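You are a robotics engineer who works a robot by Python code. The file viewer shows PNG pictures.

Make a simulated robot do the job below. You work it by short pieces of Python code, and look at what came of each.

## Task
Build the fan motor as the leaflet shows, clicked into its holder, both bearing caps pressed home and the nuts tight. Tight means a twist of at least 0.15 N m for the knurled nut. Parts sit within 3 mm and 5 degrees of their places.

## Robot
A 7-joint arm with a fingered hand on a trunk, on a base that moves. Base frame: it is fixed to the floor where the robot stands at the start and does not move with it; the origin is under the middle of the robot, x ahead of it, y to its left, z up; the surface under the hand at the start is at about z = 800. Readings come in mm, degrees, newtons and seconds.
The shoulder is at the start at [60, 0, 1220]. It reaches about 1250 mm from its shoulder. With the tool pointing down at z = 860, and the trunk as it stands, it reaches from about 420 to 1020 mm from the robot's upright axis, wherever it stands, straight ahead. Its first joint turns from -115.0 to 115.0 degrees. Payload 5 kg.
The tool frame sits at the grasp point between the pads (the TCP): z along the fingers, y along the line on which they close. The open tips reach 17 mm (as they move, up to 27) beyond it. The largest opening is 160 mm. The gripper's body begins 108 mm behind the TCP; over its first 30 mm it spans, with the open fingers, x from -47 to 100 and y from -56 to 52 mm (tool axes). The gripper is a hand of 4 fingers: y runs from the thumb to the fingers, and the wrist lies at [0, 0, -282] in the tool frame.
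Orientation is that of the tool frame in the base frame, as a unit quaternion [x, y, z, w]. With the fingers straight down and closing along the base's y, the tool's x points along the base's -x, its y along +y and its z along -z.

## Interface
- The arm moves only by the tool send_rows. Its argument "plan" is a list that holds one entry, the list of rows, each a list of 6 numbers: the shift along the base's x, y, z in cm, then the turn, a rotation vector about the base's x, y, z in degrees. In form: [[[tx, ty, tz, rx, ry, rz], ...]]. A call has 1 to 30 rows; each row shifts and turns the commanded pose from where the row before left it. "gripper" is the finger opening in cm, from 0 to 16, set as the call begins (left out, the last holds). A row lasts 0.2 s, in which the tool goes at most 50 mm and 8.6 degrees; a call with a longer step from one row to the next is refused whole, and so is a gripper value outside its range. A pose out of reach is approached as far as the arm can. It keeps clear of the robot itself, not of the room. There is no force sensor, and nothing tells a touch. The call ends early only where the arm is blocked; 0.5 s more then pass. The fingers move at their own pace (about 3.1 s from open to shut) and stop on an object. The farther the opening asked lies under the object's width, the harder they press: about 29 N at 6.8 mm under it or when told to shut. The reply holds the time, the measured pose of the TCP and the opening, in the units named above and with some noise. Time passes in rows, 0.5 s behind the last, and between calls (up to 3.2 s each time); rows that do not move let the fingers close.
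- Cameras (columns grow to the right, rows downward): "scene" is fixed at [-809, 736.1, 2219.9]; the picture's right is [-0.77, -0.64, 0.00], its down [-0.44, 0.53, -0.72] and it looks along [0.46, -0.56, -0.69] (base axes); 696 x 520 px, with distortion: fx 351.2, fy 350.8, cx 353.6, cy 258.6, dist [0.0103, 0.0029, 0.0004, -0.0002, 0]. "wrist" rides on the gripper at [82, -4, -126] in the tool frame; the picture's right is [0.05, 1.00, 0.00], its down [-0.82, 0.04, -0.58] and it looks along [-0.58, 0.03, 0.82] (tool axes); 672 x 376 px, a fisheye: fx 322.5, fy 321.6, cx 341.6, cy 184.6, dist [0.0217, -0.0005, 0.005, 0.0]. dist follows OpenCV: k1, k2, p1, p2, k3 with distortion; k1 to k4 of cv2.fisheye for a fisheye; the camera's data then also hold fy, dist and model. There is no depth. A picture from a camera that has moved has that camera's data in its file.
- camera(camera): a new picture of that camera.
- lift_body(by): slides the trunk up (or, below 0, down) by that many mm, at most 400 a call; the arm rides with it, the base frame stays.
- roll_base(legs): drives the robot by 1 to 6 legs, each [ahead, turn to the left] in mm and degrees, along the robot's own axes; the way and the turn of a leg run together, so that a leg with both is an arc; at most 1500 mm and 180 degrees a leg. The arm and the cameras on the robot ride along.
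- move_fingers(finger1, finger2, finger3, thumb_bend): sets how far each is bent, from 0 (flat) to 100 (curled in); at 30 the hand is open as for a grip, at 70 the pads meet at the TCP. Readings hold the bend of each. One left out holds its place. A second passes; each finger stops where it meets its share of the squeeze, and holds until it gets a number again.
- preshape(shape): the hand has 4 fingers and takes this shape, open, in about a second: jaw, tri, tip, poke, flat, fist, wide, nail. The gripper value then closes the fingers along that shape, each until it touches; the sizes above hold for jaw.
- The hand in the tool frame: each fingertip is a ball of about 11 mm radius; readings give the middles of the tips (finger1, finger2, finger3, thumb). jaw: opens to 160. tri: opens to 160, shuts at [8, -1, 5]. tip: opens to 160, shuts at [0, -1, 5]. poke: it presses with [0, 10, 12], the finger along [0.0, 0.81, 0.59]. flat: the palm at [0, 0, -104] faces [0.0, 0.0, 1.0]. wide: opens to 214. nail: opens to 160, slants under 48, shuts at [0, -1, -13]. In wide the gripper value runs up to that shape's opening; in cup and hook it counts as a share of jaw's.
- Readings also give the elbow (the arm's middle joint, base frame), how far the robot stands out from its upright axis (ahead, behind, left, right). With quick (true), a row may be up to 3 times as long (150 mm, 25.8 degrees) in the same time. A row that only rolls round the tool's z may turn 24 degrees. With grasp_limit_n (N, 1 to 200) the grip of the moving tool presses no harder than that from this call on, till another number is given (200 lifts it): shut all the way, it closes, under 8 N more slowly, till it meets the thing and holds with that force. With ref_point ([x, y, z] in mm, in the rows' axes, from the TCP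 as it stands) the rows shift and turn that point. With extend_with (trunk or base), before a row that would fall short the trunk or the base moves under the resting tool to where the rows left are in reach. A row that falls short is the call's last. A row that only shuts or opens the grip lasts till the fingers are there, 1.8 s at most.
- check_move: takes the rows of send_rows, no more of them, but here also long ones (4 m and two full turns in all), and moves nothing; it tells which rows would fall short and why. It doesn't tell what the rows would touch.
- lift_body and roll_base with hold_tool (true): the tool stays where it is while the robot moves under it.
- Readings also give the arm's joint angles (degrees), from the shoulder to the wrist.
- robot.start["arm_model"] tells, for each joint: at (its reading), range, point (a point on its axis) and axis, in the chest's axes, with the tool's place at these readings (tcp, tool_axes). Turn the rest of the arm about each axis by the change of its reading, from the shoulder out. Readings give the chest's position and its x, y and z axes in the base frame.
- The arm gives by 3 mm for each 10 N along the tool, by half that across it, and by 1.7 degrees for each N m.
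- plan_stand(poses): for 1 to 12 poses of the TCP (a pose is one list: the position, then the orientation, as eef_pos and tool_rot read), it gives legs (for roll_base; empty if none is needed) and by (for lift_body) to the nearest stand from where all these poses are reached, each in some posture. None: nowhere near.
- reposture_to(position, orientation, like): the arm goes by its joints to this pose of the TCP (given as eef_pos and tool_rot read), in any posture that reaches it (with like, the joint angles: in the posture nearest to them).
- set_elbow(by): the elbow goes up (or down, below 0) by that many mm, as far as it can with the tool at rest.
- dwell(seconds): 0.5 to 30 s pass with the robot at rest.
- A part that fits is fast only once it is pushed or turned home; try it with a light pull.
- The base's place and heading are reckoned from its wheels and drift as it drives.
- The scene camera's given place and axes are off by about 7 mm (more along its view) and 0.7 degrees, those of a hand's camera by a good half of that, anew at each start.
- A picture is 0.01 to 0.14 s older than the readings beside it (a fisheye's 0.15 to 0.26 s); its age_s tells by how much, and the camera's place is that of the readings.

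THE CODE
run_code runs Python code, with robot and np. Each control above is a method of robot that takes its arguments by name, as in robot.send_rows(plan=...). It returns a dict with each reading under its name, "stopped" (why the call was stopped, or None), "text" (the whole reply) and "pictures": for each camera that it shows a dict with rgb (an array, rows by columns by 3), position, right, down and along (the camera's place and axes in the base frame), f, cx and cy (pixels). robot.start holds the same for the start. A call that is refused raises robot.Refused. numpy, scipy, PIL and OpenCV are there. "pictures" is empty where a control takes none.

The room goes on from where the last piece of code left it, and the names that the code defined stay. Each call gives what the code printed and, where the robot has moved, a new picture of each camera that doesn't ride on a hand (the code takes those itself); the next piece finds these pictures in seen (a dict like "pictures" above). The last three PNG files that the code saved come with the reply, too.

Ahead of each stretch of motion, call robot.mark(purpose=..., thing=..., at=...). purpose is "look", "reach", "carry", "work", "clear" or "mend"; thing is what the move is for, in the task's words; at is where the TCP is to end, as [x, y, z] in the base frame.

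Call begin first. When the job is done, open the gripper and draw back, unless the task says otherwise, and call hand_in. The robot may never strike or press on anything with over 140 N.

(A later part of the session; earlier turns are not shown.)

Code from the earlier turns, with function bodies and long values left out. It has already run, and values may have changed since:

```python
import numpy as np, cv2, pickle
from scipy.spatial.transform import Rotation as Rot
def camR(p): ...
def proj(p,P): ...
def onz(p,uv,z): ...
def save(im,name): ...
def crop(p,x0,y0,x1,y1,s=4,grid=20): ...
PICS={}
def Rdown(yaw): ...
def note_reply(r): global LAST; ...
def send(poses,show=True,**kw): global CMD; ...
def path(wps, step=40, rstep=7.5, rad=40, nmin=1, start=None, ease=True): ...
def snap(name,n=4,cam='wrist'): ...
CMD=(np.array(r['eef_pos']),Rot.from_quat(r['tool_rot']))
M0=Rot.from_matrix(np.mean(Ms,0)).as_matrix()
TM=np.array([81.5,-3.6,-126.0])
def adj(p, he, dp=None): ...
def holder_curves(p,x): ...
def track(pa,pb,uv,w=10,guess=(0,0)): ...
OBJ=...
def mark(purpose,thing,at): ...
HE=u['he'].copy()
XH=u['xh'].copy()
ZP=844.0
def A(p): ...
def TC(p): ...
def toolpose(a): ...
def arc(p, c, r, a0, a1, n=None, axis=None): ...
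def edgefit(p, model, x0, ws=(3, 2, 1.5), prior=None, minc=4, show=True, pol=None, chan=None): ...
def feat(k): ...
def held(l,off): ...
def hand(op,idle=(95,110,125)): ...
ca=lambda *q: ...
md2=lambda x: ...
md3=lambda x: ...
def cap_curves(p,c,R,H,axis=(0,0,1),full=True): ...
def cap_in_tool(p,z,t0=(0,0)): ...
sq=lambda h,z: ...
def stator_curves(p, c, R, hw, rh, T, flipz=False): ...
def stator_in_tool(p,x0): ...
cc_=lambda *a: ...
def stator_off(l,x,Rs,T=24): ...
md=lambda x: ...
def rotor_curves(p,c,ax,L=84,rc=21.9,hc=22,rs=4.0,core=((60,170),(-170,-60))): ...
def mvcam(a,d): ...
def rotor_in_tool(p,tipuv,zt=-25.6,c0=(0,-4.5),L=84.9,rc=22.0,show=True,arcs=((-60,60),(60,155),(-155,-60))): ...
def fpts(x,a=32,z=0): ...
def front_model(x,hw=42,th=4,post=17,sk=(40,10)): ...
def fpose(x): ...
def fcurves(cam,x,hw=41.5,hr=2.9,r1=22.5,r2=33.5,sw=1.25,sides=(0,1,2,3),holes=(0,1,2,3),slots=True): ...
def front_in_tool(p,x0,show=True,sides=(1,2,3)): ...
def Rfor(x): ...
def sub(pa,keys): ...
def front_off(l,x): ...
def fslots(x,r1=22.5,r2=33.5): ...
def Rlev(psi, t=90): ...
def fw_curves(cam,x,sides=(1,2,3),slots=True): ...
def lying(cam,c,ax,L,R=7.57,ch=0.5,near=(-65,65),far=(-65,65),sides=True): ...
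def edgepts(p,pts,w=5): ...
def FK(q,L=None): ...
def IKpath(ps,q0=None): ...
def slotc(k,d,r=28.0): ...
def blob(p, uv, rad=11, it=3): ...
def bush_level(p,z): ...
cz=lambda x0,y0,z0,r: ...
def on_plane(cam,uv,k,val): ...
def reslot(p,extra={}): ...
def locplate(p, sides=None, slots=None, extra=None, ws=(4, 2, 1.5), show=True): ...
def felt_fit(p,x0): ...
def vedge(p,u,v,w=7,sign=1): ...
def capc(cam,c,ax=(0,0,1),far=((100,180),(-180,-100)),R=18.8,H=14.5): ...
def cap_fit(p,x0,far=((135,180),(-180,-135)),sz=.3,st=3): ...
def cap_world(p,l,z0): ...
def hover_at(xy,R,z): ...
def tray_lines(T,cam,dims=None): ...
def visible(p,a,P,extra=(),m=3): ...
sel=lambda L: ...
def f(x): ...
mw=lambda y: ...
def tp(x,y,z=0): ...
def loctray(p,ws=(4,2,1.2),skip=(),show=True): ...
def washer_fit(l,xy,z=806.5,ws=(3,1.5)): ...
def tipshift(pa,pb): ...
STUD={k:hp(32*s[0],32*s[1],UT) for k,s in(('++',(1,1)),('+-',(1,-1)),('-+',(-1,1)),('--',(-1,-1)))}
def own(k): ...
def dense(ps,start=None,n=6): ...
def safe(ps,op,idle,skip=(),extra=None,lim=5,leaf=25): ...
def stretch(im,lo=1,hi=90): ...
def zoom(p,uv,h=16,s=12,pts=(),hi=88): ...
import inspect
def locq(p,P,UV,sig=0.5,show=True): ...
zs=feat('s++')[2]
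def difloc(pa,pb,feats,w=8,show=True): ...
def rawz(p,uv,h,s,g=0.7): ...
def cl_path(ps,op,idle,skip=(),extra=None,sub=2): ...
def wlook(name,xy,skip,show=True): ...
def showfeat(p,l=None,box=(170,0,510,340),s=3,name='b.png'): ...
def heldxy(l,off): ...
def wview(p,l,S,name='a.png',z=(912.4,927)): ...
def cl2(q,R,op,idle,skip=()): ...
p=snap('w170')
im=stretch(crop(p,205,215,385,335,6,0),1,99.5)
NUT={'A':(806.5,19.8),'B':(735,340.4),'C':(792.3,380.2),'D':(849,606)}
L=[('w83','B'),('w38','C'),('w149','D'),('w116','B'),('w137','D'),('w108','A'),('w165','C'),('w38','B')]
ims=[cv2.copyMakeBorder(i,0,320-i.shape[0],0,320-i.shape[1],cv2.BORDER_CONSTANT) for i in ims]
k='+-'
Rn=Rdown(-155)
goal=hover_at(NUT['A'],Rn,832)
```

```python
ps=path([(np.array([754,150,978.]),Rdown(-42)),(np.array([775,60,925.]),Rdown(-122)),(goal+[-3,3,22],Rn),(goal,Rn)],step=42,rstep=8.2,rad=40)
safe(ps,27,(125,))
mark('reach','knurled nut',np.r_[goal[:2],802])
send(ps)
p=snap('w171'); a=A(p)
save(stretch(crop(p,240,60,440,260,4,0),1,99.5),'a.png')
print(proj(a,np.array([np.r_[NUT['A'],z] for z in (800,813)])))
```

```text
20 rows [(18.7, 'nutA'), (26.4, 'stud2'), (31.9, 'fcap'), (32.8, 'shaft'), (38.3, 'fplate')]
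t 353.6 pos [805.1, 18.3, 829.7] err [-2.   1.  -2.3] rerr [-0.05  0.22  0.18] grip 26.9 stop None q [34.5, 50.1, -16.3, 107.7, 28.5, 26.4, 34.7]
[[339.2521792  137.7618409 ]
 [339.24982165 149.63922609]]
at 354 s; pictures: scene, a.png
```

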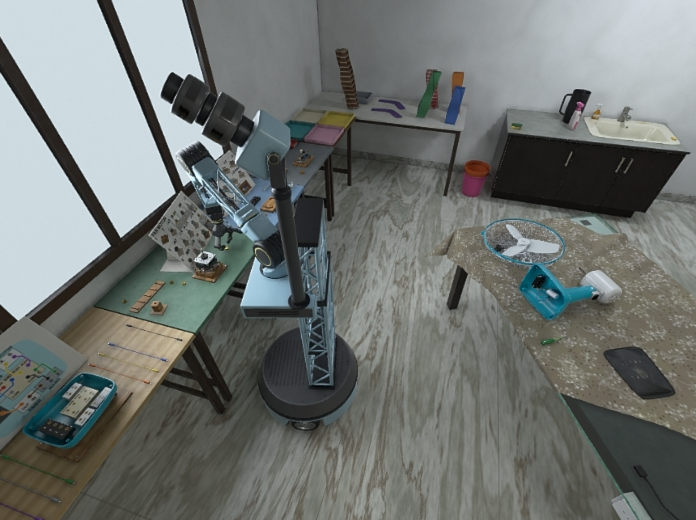

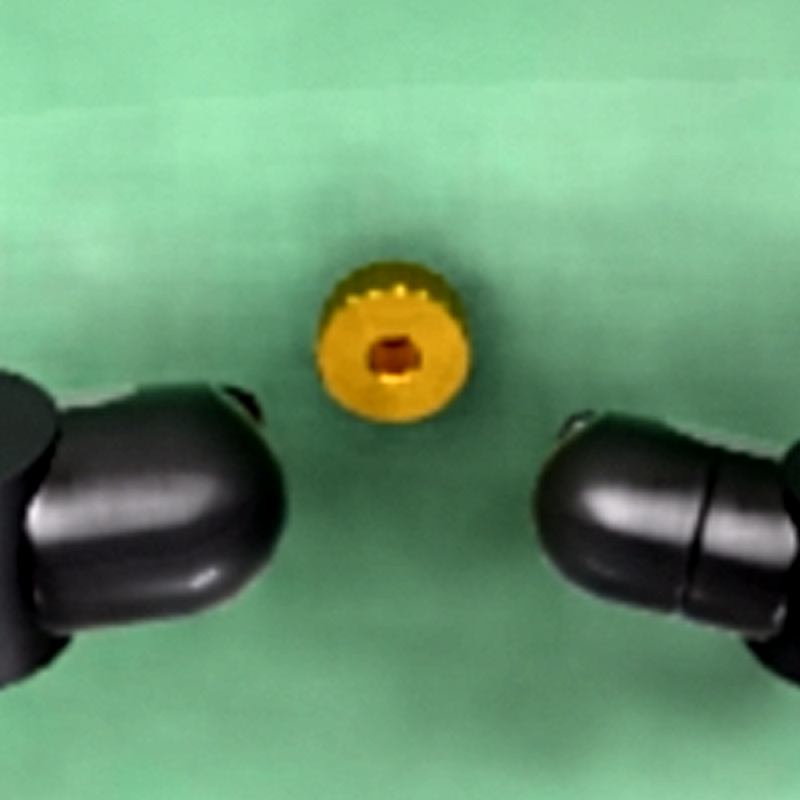

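```python
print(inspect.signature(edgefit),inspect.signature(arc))
def nutfit(a,xy,zb=800,r=10,h=9,ws=(4,2,1.2)):
    m=lambda y:[arc(a,[y[0],y[1],zb+y[3]],y[2],80,280,30),arc(a,[y[0],y[1],zb],y[2],-70,70,20)]
    y=edgefit(a,m,np.r_[xy,r,h],ws=ws,chan=[.3,.3,-.9],minc=2); return y,m(y)
ims=[]
for nm,k in [('w171','A'),('w149','D'),('w137','D'),('w116','B'),('w83','B'),('w108','A'),('w38','C'),('w159','B')]:
    pp=PICS[nm]; a=pp.get('loc',A(pp)) if nm in('w149','w137','w159') else A(pp)
    u=proj(a,np.r_[NUT[k],807.])[0]
    # start from the yellow blob
    x0,y0=int(u[0])-36,int(u[1])-36; c=pp['rgb'][max(y0,0):y0+72,max(x0,0):x0+72].astype(float)
    mk=(c[...,0]>c[...,2]*1.8+8); yy,xx=np.nonzero(mk); uc=np.array([xx.mean()+max(x0,0)+.5,yy.mean()+max(y0,0)+.5])
    xy=np.ravel(onz(a,uc,805))[:2]
    y,cv=nutfit(a,xy); print(nm,k,y.round(2))
    im=stretch(crop(pp,x0,y0,x0+72,y0+72,4,0),1,99.5).copy()
    for c_ in cv:
        for w_ in proj(a,c_): cv2.circle(im,(int((w_[0]-x0)*4),int((w_[1]-y0)*4)),1,(255,0,0),-1)
    ims.append(cv2.copyMakeBorder(im[:288,:288],0,max(0,288-im.shape[0]),0,max(0,288-im.shape[1]),cv2.BORDER_CONSTANT))
save(np.vstack([np.hstack(ims[:4]),np.hstack(ims[4:])]),'a.png')
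```

```text
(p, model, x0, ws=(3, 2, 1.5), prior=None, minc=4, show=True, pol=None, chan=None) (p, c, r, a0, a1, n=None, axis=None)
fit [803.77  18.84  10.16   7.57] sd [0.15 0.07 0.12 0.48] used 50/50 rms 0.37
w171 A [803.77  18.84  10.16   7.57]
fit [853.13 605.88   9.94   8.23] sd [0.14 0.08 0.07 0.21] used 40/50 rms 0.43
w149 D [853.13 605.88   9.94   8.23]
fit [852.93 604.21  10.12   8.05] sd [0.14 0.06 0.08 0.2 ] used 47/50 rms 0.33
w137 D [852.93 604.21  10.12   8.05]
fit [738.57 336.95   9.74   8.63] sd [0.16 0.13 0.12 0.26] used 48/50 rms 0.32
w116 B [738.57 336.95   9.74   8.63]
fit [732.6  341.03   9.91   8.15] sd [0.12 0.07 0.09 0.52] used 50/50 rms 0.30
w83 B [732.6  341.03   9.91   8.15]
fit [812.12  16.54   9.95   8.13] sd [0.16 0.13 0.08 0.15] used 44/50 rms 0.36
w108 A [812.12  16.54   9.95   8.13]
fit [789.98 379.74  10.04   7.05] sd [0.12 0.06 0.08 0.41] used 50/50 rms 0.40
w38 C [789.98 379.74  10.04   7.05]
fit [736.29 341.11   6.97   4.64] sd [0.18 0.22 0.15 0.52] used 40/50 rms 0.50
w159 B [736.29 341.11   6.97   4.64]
at 354 s; pictures: a.png
```

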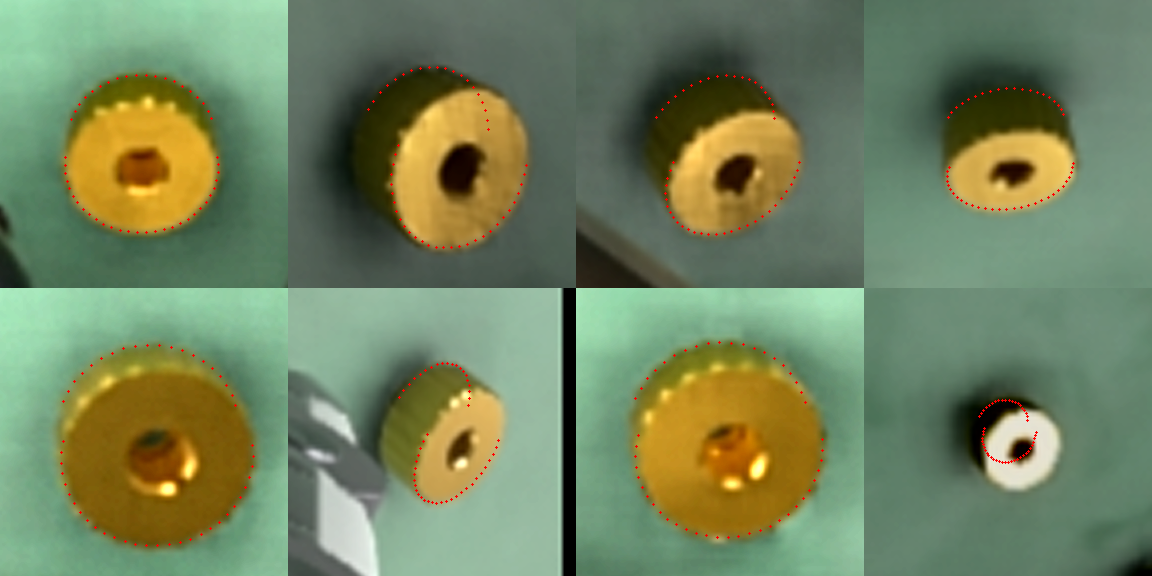

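```python
F={'A':[('w171',(803.77,18.84)),('w108',(812.12,16.54))],'B':[('w116',(738.57,336.95)),('w83',(732.6,341.03))]}
for k,v in F.items():
    for dz in (0,2,3,4,5,6):
        out=[]
        for nm,xy in v:
            c=A(PICS[nm])['position']; X=np.r_[xy,804.]; s=dz/(c[2]-804); out.append((X+(c-X)*s)[:2])
        print(k,dz,np.round(out,1).tolist(),np.linalg.norm(out[0]-out[1]).round(1))
```

```text
Traceback (most recent call last):
  File "code282", line 7, in <module>
    c=A(PICS[nm])['position']; X=np.r_[xy,804.]; s=dz/(c[2]-804); out.append((X+(c-X)*s)[:2])
      ~^^^^^^^^^^
TypeError: 'dict' object is not callable
at 354 s; pictures: none, as the robot has not moved
```

```python
import dis,gc,types
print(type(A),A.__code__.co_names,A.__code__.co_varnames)
dis.dis(A)
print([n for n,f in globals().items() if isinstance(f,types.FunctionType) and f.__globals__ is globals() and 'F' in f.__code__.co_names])
print([ (o,o.__code__.co_filename) for o in gc.get_objects() if isinstance(o,types.FunctionType) and o.__name__=='F'])
```

```text
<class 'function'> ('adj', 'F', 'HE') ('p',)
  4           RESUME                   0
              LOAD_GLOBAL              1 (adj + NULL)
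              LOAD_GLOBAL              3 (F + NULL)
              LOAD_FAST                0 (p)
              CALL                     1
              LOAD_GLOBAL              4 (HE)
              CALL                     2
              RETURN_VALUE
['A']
at 354 s; pictures: none, as the robot has not moved
```

```python
import linecache,os
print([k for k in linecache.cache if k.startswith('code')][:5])
print(os.getcwd(),[f for f in os.listdir('.')][:60])
for n in ('adj','TC','toolpose','mvcam','snap'):
    print('-----',n); dis.dis(globals()[n])
print(p.keys(),HE)
```

```text
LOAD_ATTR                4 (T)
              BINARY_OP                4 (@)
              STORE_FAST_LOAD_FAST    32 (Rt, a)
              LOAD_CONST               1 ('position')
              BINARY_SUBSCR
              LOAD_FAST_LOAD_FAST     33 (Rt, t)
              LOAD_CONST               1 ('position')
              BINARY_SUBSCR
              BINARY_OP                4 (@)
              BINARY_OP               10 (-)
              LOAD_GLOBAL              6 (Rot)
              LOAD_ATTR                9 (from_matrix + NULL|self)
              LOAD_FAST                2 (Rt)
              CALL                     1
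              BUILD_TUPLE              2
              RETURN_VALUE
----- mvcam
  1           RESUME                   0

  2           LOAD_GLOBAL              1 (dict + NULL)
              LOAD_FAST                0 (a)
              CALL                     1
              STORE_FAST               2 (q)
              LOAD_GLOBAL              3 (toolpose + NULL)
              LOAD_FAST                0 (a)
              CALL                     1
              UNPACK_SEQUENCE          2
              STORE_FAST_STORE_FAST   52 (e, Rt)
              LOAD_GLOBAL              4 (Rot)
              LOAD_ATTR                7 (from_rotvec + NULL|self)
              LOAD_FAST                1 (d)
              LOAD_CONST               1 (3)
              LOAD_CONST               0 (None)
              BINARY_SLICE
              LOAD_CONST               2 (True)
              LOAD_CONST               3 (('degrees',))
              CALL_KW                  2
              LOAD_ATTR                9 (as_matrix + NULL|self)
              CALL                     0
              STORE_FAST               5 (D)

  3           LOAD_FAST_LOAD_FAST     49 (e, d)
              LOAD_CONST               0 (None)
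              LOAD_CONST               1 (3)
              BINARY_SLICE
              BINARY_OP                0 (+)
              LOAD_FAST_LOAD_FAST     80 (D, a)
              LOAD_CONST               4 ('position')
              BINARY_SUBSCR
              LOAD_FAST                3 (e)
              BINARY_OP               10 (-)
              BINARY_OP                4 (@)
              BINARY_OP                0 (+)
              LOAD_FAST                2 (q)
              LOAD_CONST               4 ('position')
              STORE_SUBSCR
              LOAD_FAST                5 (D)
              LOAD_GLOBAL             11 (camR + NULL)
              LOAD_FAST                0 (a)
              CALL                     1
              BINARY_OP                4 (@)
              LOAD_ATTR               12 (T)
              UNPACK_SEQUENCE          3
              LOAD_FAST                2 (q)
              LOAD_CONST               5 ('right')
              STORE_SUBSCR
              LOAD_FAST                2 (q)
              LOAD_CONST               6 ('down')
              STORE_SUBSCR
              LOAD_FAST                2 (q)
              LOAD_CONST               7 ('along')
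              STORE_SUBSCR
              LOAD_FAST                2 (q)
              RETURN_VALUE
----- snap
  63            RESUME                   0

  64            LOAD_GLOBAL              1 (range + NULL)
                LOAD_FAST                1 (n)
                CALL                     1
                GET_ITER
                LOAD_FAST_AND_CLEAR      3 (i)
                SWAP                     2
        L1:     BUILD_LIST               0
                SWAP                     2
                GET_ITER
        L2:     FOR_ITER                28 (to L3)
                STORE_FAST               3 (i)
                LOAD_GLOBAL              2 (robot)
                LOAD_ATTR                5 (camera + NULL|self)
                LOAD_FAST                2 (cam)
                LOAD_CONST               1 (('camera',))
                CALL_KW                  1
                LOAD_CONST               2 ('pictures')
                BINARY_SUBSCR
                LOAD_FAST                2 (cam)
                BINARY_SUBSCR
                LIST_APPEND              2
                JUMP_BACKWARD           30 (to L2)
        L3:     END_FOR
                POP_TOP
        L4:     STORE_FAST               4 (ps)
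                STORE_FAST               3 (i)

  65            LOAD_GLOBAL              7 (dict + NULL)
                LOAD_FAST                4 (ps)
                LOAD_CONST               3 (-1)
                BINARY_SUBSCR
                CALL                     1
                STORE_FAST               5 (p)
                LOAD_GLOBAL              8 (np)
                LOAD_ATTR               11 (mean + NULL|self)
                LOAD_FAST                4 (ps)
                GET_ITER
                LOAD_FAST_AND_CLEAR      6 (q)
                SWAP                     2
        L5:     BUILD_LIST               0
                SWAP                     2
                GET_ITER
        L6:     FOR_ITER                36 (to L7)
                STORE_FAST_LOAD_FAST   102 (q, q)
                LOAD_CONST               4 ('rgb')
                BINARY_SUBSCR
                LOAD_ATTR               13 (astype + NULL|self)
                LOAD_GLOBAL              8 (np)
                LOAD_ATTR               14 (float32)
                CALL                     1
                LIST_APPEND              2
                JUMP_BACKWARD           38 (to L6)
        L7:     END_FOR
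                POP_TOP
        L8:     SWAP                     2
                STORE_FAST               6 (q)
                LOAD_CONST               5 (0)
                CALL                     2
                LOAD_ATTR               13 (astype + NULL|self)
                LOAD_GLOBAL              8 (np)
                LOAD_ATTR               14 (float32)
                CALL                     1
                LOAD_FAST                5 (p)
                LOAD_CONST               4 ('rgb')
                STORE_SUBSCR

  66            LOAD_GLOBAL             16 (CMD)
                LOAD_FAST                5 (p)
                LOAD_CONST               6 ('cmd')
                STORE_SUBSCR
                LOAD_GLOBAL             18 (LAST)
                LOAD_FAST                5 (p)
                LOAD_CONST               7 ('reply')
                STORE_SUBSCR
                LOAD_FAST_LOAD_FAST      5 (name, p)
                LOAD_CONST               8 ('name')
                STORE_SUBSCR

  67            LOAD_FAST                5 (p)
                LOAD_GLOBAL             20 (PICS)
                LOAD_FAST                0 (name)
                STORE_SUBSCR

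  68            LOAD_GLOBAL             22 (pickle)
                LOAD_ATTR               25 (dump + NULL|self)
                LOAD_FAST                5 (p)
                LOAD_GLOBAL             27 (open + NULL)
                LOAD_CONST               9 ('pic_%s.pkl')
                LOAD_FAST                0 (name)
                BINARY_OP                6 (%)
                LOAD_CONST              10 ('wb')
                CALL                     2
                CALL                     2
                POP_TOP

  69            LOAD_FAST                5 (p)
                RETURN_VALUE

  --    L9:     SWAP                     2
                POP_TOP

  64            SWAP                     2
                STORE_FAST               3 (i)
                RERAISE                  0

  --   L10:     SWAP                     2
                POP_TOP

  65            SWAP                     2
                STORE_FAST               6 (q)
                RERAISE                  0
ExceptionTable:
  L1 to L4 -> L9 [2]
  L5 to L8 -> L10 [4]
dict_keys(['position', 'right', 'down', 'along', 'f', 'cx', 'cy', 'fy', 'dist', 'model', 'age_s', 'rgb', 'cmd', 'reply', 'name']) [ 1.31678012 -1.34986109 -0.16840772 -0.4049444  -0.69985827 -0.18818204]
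at 354 s; pictures: none, as the robot has not moved
```

```python
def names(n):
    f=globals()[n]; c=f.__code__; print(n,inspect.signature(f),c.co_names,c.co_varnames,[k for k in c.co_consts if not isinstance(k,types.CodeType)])
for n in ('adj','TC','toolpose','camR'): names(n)
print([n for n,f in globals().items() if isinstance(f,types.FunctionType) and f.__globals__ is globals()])
dis.dis(TC)
```

```text
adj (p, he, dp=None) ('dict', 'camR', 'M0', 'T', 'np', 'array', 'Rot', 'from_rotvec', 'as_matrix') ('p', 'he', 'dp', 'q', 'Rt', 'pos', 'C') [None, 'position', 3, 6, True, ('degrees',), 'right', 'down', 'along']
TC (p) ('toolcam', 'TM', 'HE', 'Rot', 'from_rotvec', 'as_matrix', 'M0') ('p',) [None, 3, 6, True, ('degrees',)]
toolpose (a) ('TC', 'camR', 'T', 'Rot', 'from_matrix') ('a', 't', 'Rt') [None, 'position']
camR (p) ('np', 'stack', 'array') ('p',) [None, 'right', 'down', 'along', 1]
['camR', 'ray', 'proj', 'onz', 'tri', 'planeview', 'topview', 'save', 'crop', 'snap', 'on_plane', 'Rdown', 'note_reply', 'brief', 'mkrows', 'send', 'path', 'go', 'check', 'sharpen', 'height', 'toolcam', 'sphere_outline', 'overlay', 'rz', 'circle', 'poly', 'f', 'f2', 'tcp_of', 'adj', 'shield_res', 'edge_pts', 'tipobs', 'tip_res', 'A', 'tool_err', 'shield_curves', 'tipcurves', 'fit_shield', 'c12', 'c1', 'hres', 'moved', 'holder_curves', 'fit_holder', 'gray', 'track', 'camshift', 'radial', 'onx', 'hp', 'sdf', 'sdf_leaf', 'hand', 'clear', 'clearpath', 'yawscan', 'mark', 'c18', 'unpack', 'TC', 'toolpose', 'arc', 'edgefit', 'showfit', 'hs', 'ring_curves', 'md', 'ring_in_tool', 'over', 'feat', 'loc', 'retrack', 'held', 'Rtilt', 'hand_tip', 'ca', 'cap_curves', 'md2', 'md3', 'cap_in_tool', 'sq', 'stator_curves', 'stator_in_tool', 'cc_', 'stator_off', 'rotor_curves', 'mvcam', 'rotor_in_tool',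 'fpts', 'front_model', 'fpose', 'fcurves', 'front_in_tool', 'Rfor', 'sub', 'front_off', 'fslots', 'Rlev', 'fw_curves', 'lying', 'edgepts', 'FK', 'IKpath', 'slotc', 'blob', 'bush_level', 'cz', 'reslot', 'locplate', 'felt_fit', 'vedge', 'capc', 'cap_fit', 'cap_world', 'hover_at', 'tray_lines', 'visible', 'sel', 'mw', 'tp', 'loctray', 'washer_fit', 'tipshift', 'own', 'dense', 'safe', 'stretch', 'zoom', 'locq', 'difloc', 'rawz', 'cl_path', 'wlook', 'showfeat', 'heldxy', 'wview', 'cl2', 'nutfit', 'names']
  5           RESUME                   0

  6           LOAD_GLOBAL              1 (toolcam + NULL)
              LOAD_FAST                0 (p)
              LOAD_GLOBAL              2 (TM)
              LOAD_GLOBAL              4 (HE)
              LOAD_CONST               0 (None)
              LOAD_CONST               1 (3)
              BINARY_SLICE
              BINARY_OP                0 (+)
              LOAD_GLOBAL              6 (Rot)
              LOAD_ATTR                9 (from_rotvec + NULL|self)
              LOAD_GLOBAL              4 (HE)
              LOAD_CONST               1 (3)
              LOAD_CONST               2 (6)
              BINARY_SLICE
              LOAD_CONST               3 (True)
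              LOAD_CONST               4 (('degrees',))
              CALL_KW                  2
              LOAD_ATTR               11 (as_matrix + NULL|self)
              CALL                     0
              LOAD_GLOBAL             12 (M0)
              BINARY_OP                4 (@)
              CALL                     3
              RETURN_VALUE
at 354 s; pictures: none, as the robot has not moved
```

```python
for nm,d in (('w168',[-0.8,-0.99,3.39,-0.05,-0.09,0.37]),('w165',[-1.25,-2.15,-0.29,0.56,0.03,-0.04]),('w153',[-1.02,0.49,1.11,-0.13,-0.16,0.18])):
    pp=PICS[nm]; l=pp['loc']
    print(nm,{k:(pp[k],l[k]) for k in ('f','fy','cx','cy','dist','model')}, [k for k in l if k not in pp])
    e,Rt=toolpose(l); e0=e-np.array(d[:3]); R0=Rot.from_rotvec(d[3:],degrees=True).inv()*Rt
    er,Rr=toolpose(adj(pp,HE))
    print(' A tcp',e0.round(2),'raw',er.round(2),'cmd',pp['cmd'][0].round(2),'reply',pp['reply']['eef_pos'])
    print(' rot A-raw',(R0*Rr.inv()).as_rotvec(degrees=True).round(2),'A-cmd',(R0*pp['cmd'][1].inv()).as_rotvec(degrees=True).round(2),'A-reply',(R0*Rot.from_quat(pp['reply']['tool_rot']).inv()).as_rotvec(degrees=True).round(2))
print(proj(adj(PICS['w171'],HE),np.array([np.r_[NUT['A'],z] for z in (800,813)])))
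```

```text
w168 {'f': (322.5, 322.5), 'fy': (321.6, 321.6), 'cx': (341.6, 341.6), 'cy': (184.6, 184.6), 'dist': (array([ 0.0217, -0.0005,  0.005 ,  0.    ]), array([ 0.0217, -0.0005,  0.005 ,  0.    ])), 'model': ('fisheye', 'fisheye')} []
 A tcp [757.09 178.1  925.21] raw [757.83 177.89 925.62] cmd [757.   177.62 927.8 ] reply [756.4, 178.6, 924.8]
 rot A-raw [ 0.05  0.03 -0.06] A-cmd [-0.15  0.1  -0.2 ] A-reply [-0.04 -0.02  0.06]
w165 {'f': (322.5, 322.5), 'fy': (321.6, 321.6), 'cx': (341.6, 341.6), 'cy': (184.6, 184.6), 'dist': (array([ 0.0217, -0.0005,  0.005 ,  0.    ]), array([ 0.0217, -0.0005,  0.005 ,  0.    ])), 'model': ('fisheye', 'fisheye')} []
 A tcp [818.7  437.87 806.46] raw [818.67 438.47 805.99] cmd [818.02 436.9  805.91] reply [819.2, 437.9, 807.3]
 rot A-raw [0.06 0.02 0.04] A-cmd [-0.08 -0.28  0.13] A-reply [-0.06 -0.02 -0.04]
w153 {'f': (322.5, 322.5), 'fy': (321.6, 321.6), 'cx': (341.6, 341.6), 'cy': (184.6, 184.6), 'dist': (array([ 0.0217, -0.0005,  0.005 ,  0.    ]), array([ 0.0217, -0.0005,  0.005 ,  0.    ])), 'model': ('fisheye', 'fisheye')} []
 A tcp [698.16 151.86 925.44] raw [698.26 152.54 925.18] cmd [698.1  150.17 926.5 ] reply [698.1, 152.3, 925.0]
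 rot A-raw [ 0.03 -0.08 -0.  ] A-cmd [-0.11  0.18  0.35] A-reply [-0.04  0.08  0.  ]
[[340.98082416 138.80048039]
 [341.13217438 150.82667677]]
at 354 s; pictures: none, as the robot has not moved
```

```python
def F(p):
    q=dict(p); r=p.get('reply')
    if r is None or p.get('model')!='fisheye': return q
    R1=Rot.from_matrix(camR(p)@M0.T); e1=np.array(p['position'])-R1.apply(TM)
    R2=Rot.from_quat(r['tool_rot']); e2=np.array(r['eef_pos'],float)
    Rm=Rot.from_rotvec((R2*R1.inv()).as_rotvec()/2)*R1
    q['position']=(e1+e2)/2+Rm.apply(TM); q['right'],q['down'],q['along']=(Rm.as_matrix()@M0).T
    return q
print(proj(A(PICS['w171']),np.array([np.r_[NUT['A'],z] for z in (800,813)])))
VW={'A':[('w171',(803.77,18.84)),('w108',(812.12,16.54))],'B':[('w116',(738.57,336.95)),('w83',(732.6,341.03))]}
for k,v in VW.items():
    for dz in (0,2,3,4,5,6):
        out=[]
        for nm,xy in v:
            c=A(PICS[nm])['position']; X=np.r_[xy,804.]; s=dz/(c[2]-804); out.append((X+(c-X)*s)[:2])
        print(k,dz,np.round(out,1).tolist(),np.linalg.norm(out[0]-out[1]).round(1))
```

```text
[[340.27307774 137.97486522]
 [340.33929138 149.90535835]]
A 0 [[803.8, 18.8], [812.1, 16.5]] 8.7
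A 2 [[804.8, 19.4], [809.8, 18.5]] 5.1
A 3 [[805.3, 19.6], [808.6, 19.5]] 3.3
A 4 [[805.8, 19.9], [807.4, 20.5]] 1.7
A 5 [[806.3, 20.2], [806.2, 21.5]] 1.3
A 6 [[806.8, 20.4], [805.1, 22.4]] 2.6
B 0 [[738.6, 337.0], [732.6, 341.0]] 7.2
B 2 [[736.6, 338.6], [733.3, 340.7]] 4.0
B 3 [[735.7, 339.4], [733.6, 340.6]] 2.3
B 4 [[734.7, 340.2], [734.0, 340.4]] 0.7
B 5 [[733.7, 341.0], [734.3, 340.2]] 1.0
B 6 [[732.7, 341.8], [734.7, 340.1]] 2.6
at 354 s; pictures: none, as the robot has not moved
```

```python
def F(p):
    q=dict(p); r=p.get('reply')
    if r is None or p.get('model')!='fisheye': return q
    R1=Rot.from_matrix(camR(p)@M0.T); e1=np.array(p['position'])-R1.apply(TM)
    R2=Rot.from_quat(r['tool_rot']); e2=np.array(r['eef_pos'],float)
    Rm=Rot.from_rotvec((R2*R1.inv()).as_rotvec()/2)*R1; e=(e1+e2)/2
    dc=p['cmd'][0]-e; e=e+0.25*dc*(np.abs(dc)<2.5)
    q['position']=e+Rm.apply(TM); q['right'],q['down'],q['along']=(Rm.as_matrix()@M0).T
    return q
print(proj(A(PICS['w171']),np.array([np.r_[NUT['A'],z] for z in (800,813)])))
def nutlook(p,xy,dz=0.5,name='a.png'):
    a=A(p); e,Rt=toolpose(a); a=mvcam(a,np.r_[0,0,p['cmd'][0][2]+dz-e[2],0,0,0]); e,Rt=toolpose(a)
    u=proj(a,np.r_[xy,809.])[0]; x0,y0=int(u[0])-30,int(u[1])-30; c=p['rgb'][y0:y0+60,x0:x0+60].astype(float)
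    mk=(c[...,0]>c[...,2]*1.8+8); yy,xx=np.nonzero(mk); xy=np.ravel(onz(a,np.array([xx.mean()+x0+.5,yy.mean()+y0+.5]),809.5))[:2]
    y,cv=nutfit(a,xy,804.5,9.9,8); w=Rt.inv().apply(np.r_[y[:2],812.6]-e); print('nut',y.round(2),'top in tool',w.round(2))
    im=stretch(crop(p,280,100,400,220,6,0),1,99.5).copy()
    for c_ in cv:
        for w_ in proj(a,c_): cv2.circle(im,(int((w_[0]-280)*6),int((w_[1]-100)*6)),1,(255,0,0),-1)
    save(im,name); return y,w
y,w=nutlook(PICS['w171'],NUT['A'])
d=CMD[1].apply([w[0],w[1]+1.0,0])*0.6
tgt=np.r_[CMD[0][:2]+d[:2],804.0]
send(path([(np.r_[tgt[:2],818],Rn),(tgt,Rn)],step=9,rad=8))
p=snap('w172'); y,w=nutlook(p,y[:2])
```

```text
[[339.2521792  137.7618409 ]
 [339.24982165 149.63922609]]
fit [804.9   19.45  10.03   7.34] sd [0.14 0.07 0.11 0.43] used 50/50 rms 0.36
nut [804.9   19.45  10.03   7.34] top in tool [-0.41 -1.23 19.9 ]
t 355.2 pos [806.2, 19.5, 803.4] err [-0.6  2.1 -0.6] rerr [-0.05  0.22  0.29] grip 26.9 stop None q [35.5, 52.6, -14.9, 107.0, 29.3, 24.3, 33.9]
fit [805.92  20.25  10.4    6.28] sd [0.12 0.08 0.1  0.35] used 50/50 rms 0.44
nut [805.92  20.25  10.4    6.28] top in tool [ 0.32 -1.41 -8.1 ]
at 355 s; pictures: scene, a.png
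```

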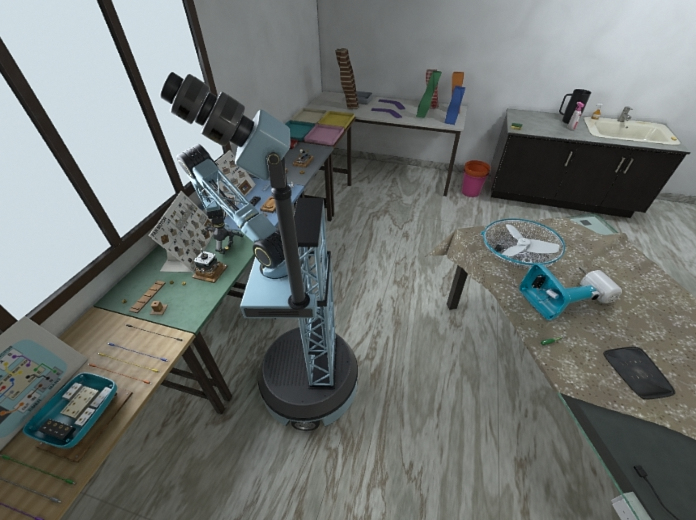

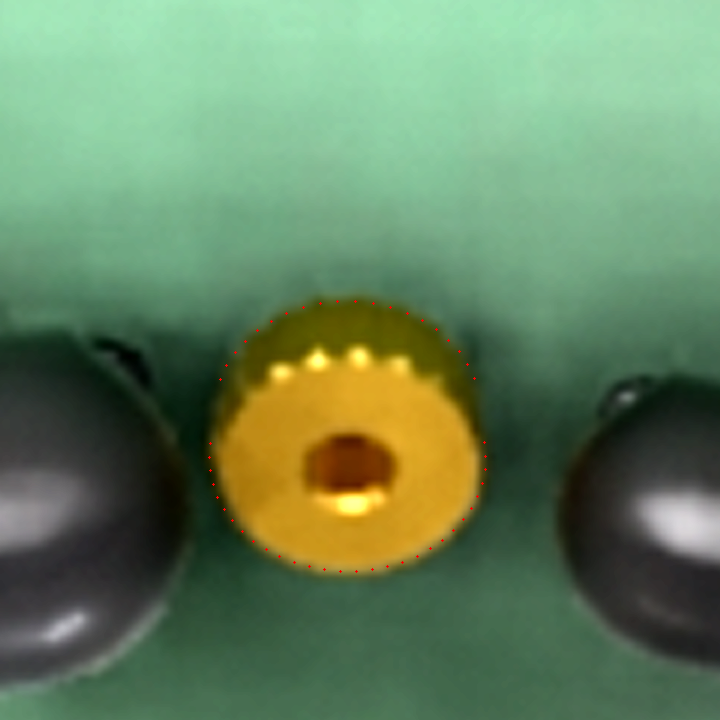

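```python
q=CMD[0]+CMD[1].apply([0.1,-1.0,0]); q[2]=801.3
send([(q+[0,0,1.2],Rn),(q,Rn)])
send([(q,Rn)]*4,gripper=0,grasp_limit_n=10)
p=snap('w173'); print(LAST['fingertips'])
save(np.hstack([rawz(PICS['w172'],(340,175),50,5,.9),rawz(p,(340,175),50,5,.9)]),'a.png')
```

```text
t 356.0 pos [806.0, 19.0, 799.1] err [-0.5  0.7 -2.2] rerr [-0.05  0.22  0.29] grip 26.9 stop None q [35.6, 52.9, -14.8, 106.9, 29.4, 24.2, 33.9]
t 357.9 pos [806.8, 17.0, 801.0] err [ 0.3 -1.3 -0.3] rerr [-0.93 -0.56 -0.04] grip 14.6 stop None q [35.0, 52.7, -15.2, 107.4, 29.4, 23.1, 34.3]
[[29.3, 112.5, -4.6], [0.6, 16.7, -11.4], [-30.2, 110.6, -4.8], [-0.2, -21.4, -14.5]]
at 358 s; pictures: scene, a.png
```

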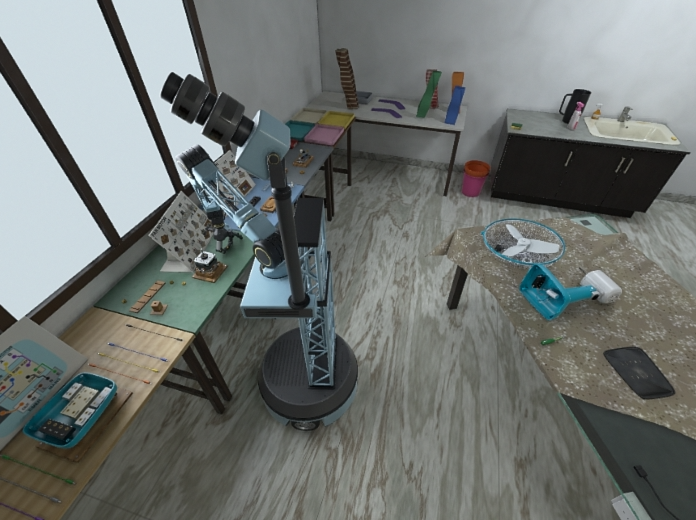

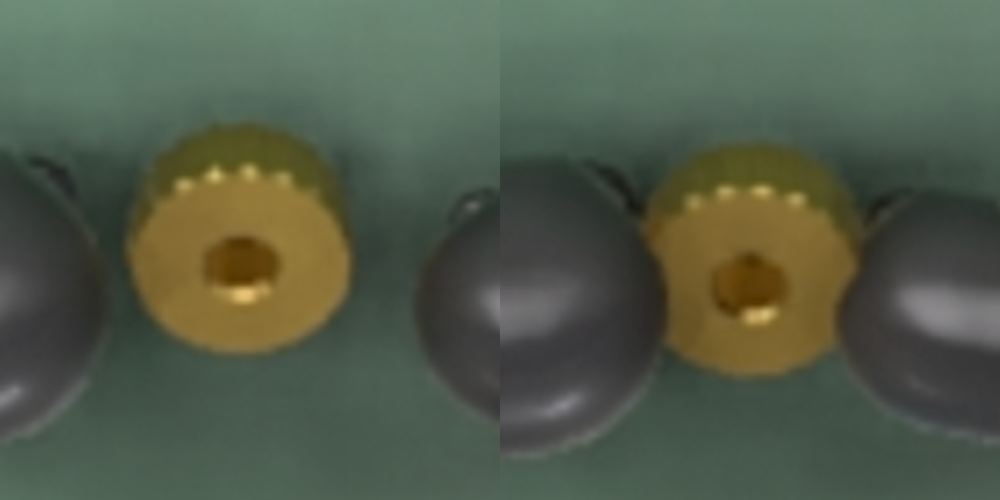

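```python
mark('carry','knurled nut',np.r_[STUD['+-'][:2],925])
send([(q+[0,0,dz],Rn) for dz in (4,11,19,27,34)])
p=snap('w174'); print(LAST['fingertips'])
save(np.hstack([rawz(PICS['w173'],(340,175),50,5,.9),rawz(p,(340,175),50,5,.9)]),'a.png')
```

```text
t 359.4 pos [806.0, 19.9, 833.9] err [-0.5  1.6 -1.4] rerr [0.11 0.02 0.18] grip 14.6 stop None q [34.7, 49.5, -16.1, 108.1, 28.6, 26.4, 34.5]
[[29.8, 108.3, -2.0], [0.6, 16.7, -11.4], [-29.7, 97.3, 3.8], [-0.2, -21.4, -14.5]]
at 359 s; pictures: scene, a.png
```

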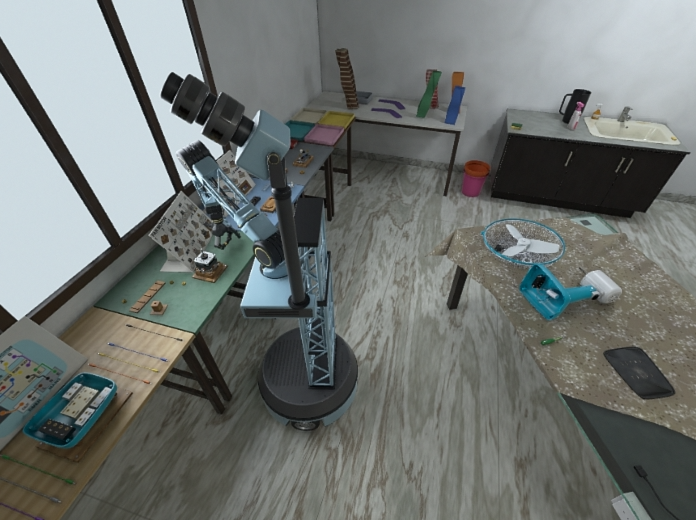

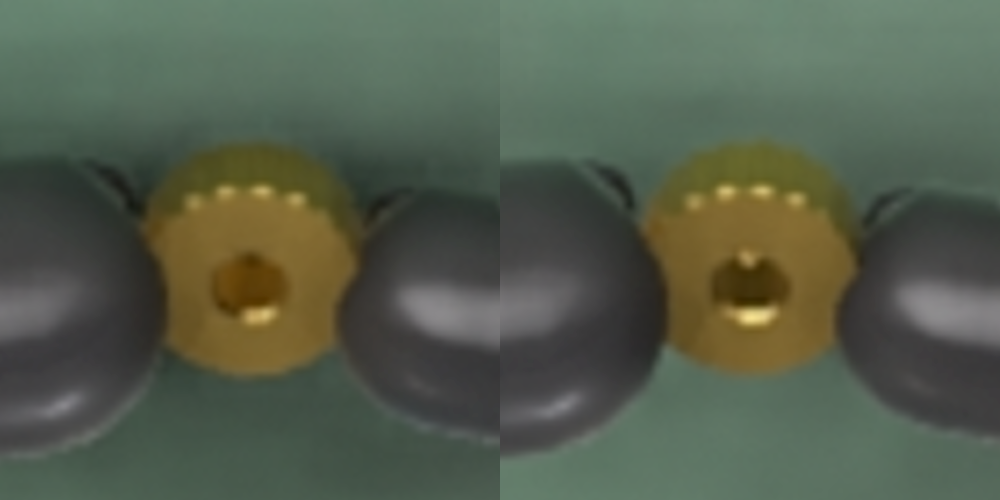

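```python
def align(n):
    n=np.array(n)/np.linalg.norm(n); v=np.cross(n,[0,0,1.]); return Rot.from_rotvec(v/np.linalg.norm(v)*np.arcsin(np.linalg.norm(v)))
_,Rg=toolpose(A(PICS['w173'])); _,Rh=toolpose(A(PICS['w174']))
nt=(Rg.inv().apply([0,0,-1.])); print('nut axis in tool',np.degrees(nt[:2]).round(2))
t=TC(p); NT=np.ravel(onz(t,np.array([340.3,182.2]),-10.8)); NB=NT+12.6*nt; print(NT,NB)
RN=lambda yaw:Rdown(yaw)*align(nt)
S=STUD['+-'][:2]+Rdown(-8).apply([0.7,-0.45,0])[:2]
R0=RN(-165)
goal=np.r_[S,943]-R0.apply(NB)+[0.3,-1.0,0]
ps=path([(np.array([792,70,905.]),Rdown(-158)),(np.r_[goal[0]+5,goal[1]-15,972],R0),(np.r_[goal[:2],957],R0),(goal,R0)],step=36,rstep=7.5,rad=40)
safe(ps,19,(95,110),skip=('nutA',),extra=[[0,0,-6.5,11]])
del OBJ['nutA']
send(ps)
p=snap('w175'); showfeat(p)
```

```text
nut axis in tool [-0.07 -1.11]
[  0.78195609  -0.36788509 -10.8       ] [ 0.76617215 -0.61301037  1.79760551]
8 rows [(13.3, 'stud2'), (16.1, 'shaft'), (20.9, 'fcap'), (28.3, 'stud3'), (28.5, 'fplate')]
t 361.4 pos [754.4, 175.8, 943.3] err [-0.2 -0.2 -1.5] rerr [0.03 0.22 0.17] grip 14.6 stop None q [10.7, 37.1, -25.9, 116.9, 27.8, 31.9, 59.9]
at 361 s; pictures: scene, b.png
```

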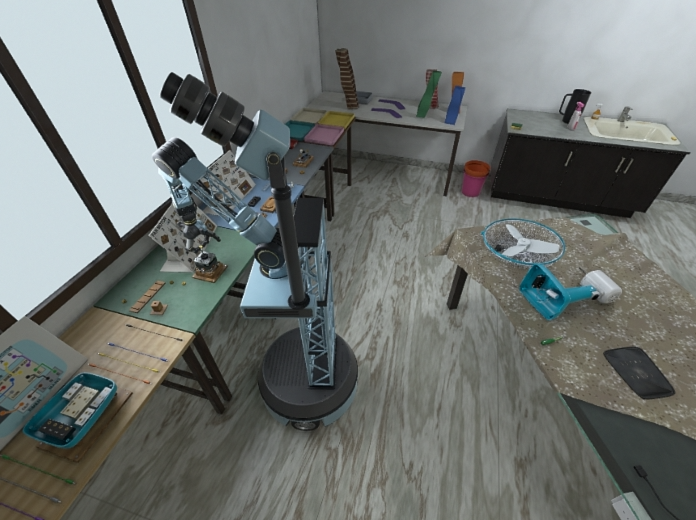

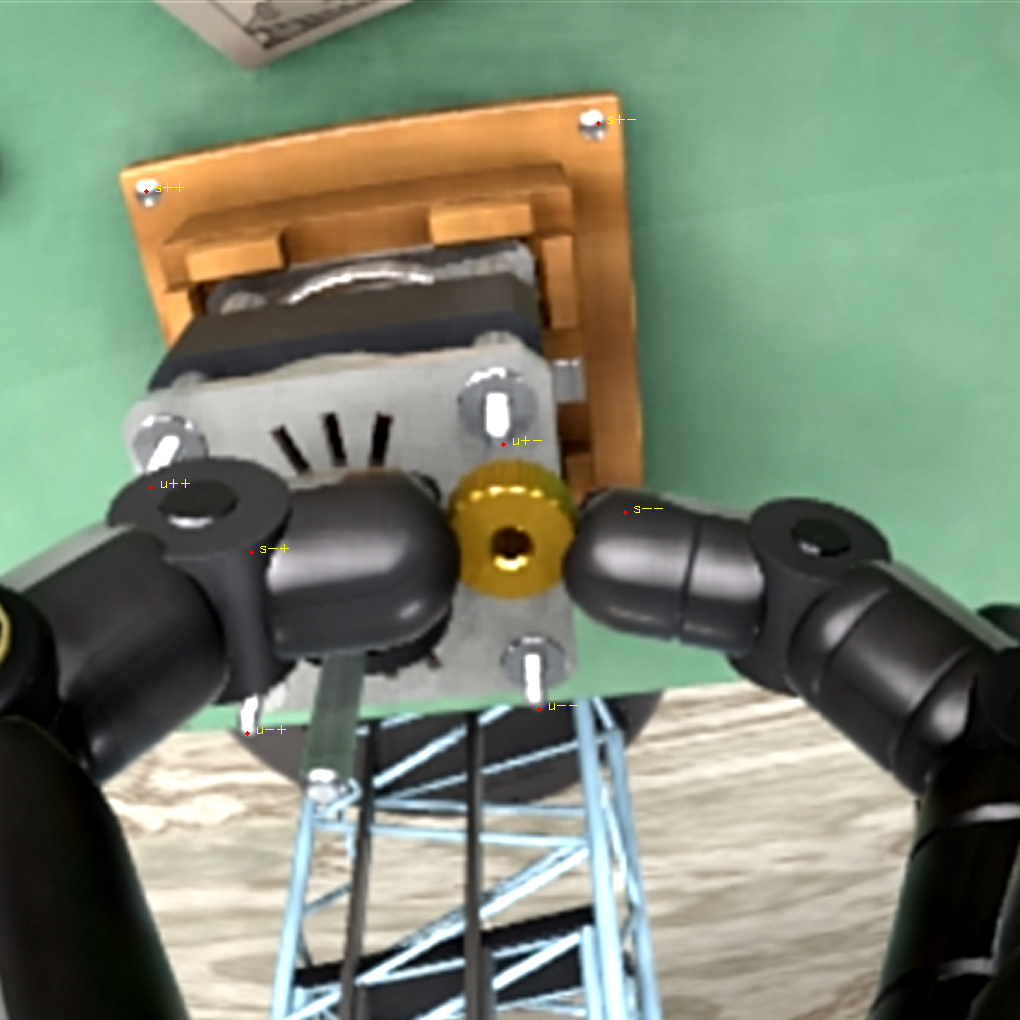

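```python
ims=[zoom(p,uv,12,12,hi=99) for uv in [(219,64),(367,41),(336,140),(347,228),(253,238),(278,262)]]
save(np.vstack([np.hstack(ims[:3]),np.hstack(ims[3:])]),'a.png')
print(XH, ZP, [ (k,feat(k).round(1).tolist()) for k in ('Xo++','Yo++') if True] if False else '')
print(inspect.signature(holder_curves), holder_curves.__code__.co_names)
```

```text
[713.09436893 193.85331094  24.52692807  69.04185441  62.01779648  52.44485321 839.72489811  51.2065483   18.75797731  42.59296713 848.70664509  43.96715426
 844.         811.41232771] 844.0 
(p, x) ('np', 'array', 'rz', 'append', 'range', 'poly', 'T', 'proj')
at 361 s; pictures: a.png
```

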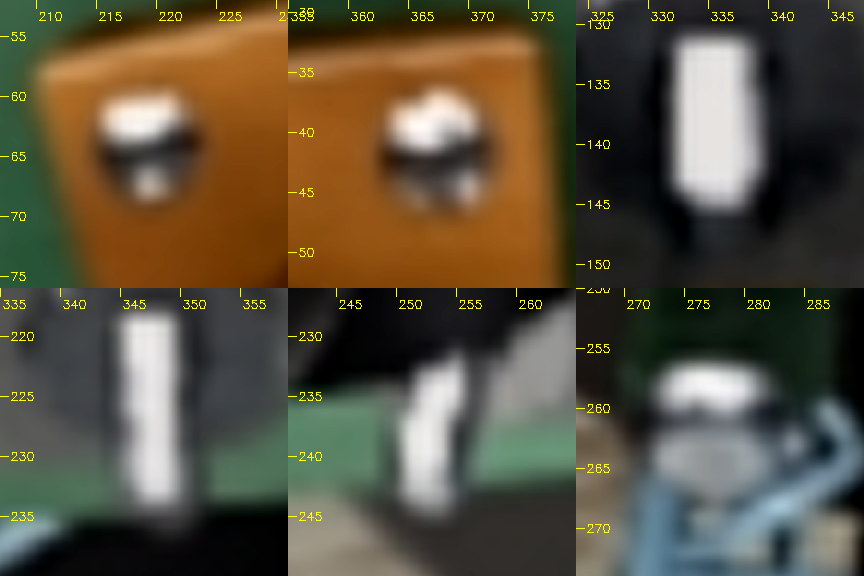

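```python
def sfront(k,a,xy=None):
    c=STUD[k][:2] if xy is None else xy; d=a['position'][:2]-c; return np.r_[c+2.5*d/np.linalg.norm(d),913.6]
a=A(p)
l=locq(p,[feat('s++'),feat('s+-'),sfront('+-',a,S),np.r_[S,927],sfront('--',a),np.r_[STUD['--'][:2],927],np.r_[STUD['-+'][:2],927]],
 [(219.3,64.3),(367.3,41.7),(335.7,131.0),(336,147.5),(347.4,218),(348.2,234.5),(252.5,244.8)])
held(l,NB); h=heldxy(l,NB); print('tool offset to stud',R0.inv().apply(np.r_[S-h[:2],0]).round(2))
print(onz(l,np.array([336,147.5]),927),onz(l,np.array([335.7,131.0]),913.6),S,sfront('+-',a,S))
```

```text
loc [ 0.41 -0.83  3.17  0.04 -0.37 -0.17] res [[-0.4, 0.0], [0.3, -0.2], [0.1, 1.0], [0.2, 0.3], [-0.0, -0.3], [0.2, 0.1], [-0.6, -2.0]]
held point [754.99 176.21 944.8 ] from axis [ 41.8  -17.64] in holder axes [ 30.66 -33.44] tilt [-0.49  1.02]
tool offset to stud [ 0.26 -1.5  -0.03]
[[754.9974429  177.84898147 927.        ]] [[757.79743644 178.76616189 913.6       ]] [754.85670263 177.72097804] [757.21470864 178.55152462 913.6       ]
at 361 s; pictures: none, as the robot has not moved
```

```python
pa=p
t0=CMD[0]+R0.apply([0.1,-1.3,0])
send([(np.r_[t0[:2],z],R0) for z in (941,936,932,929.7)])
p=snap('w176')
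FT=[((219,64),zs),((367,41),zs),((336,127),913.6),((264,144),912.4),((281,142),912.4),((297,142),912.4),((347,217),913.6),((348,232),925),((226,141),913.6),((358,126),844),((330,72),848.7),((240,85),848.7),((253,20),801)]
l=difloc(pa,p,FT); held(l,NB); h=heldxy(l,NB); print('tool offset to stud',R0.inv().apply(np.r_[S-h[:2],0]).round(2))
def nview(p,l,S,name='a.png'):
    pts=[proj(l,arc(l,[S[0],S[1],913.6],7.35,0,360,24)),proj(l,arc(l,[S[0],S[1],913.6],2.5,0,360,12))]
    save(zoom(p,(340,165),48,8,pts=pts,hi=99),name)
nview(p,l,S)
```

```text
t 362.5 pos [754.8, 179.0, 927.8] err [ 0.5  1.8 -1.9] rerr [0.03 0.23 0.29] grip 14.6 stop None q [11.5, 38.5, -24.7, 116.8, 28.7, 30.5, 59.1]
(226, 141) lost
loc [-1.62 -0.85  1.7   0.23 -0.62 -0.08] res [[-0.2, 0.0], [0.1, 0.2], [0.4, -0.8], [1.9, 0.9], [0.5, 1.4], [-4.3, 0.7], [-0.3, 0.1], [-0.5, -0.8], [0.2, -0.1], [-0.6, -0.4], [-0.1, -0.5], [0.1, -0.3]]
held point [753.65 178.6  926.97] from axis [ 40.45 -15.24] in holder axes [ 30.44 -30.7 ] tilt [-0.67  0.83]
tool offset to stud [0.94 1.17 0.02]
at 362 s; pictures: scene, a.png
```

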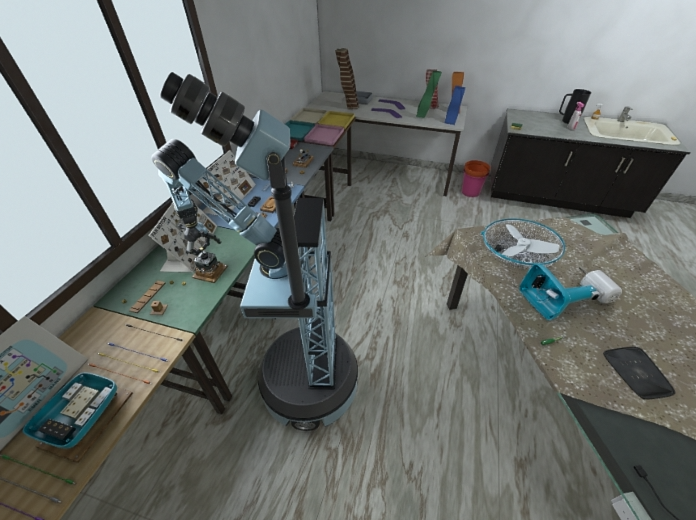

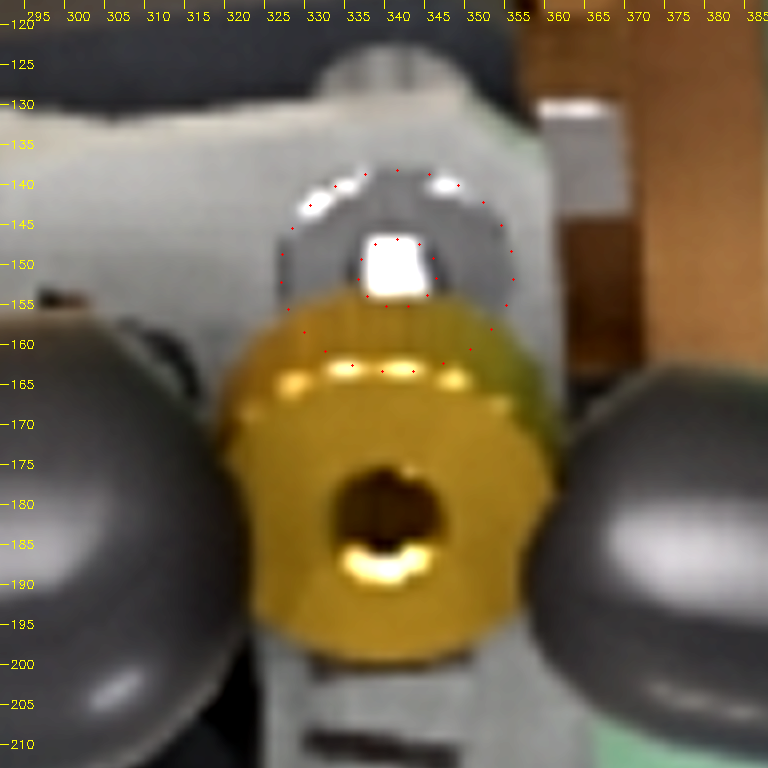

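```python
pb=p
t0=CMD[0]+R0.apply([0.1,0.85,0])
send([(np.r_[t0[:2],z],R0) for z in (929.2,927.7,926.2,924.7)])
p=snap('w177')
FT2=[((213,66),zs),((368,43),zs)]
def auto_feats(pa,pb,base):
    # carry a feature list from one localised picture over to another
    return [(tuple(proj(pb['loc'],np.ravel(onz(pa['loc'],np.array(uv,float),z)))[0].round()),z) for uv,z in base]
FTb=auto_feats(pa,pb,FT[:5]+FT[6:8]+FT[9:])
l=difloc(pb,p,FTb); held(l,NB); h=heldxy(l,NB); print('tool offset to stud',R0.inv().apply(np.r_[S-h[:2],0]).round(2))
print('nut shift',track(pb,p,(340,180),15)[0]-np.array([340,180]),tipshift(pb,p))
nview(p,l,S)
```

```text
t 363.5 pos [754.8, 177.5, 922.0] err [ 0.2  1.  -2.7] rerr [0.13 0.35 0.28] grip 14.6 stop None q [11.8, 39.0, -24.4, 116.8, 29.0, 30.1, 58.8]
(np.float64(342.0), np.float64(141.0)) lost
loc [ 0.1  -0.1   0.72  0.01 -0.11 -0.08] res [[-0.1, -0.0], [0.3, -0.3], [-2.2, 6.8], [0.8, -1.3], [0.0, 0.4], [-0.3, -1.1], [-0.6, -0.1], [2.1, 0.4], [0.2, 0.6], [-0.1, -0.4]]
held point [754.96 178.35 922.04] from axis [ 41.76 -15.5 ] in holder axes [ 31.52 -31.48] tilt [-0.05  0.95]
tool offset to stud [-0.26  0.58  0.01]
nut shift [0.53704834 0.27528381] [array([-0.09,  0.09]), array([ 0.04, -0.01]), array([0.1 , 0.04]), array([0.19, 0.2 ])]
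at 364 s; pictures: scene, a.png
```

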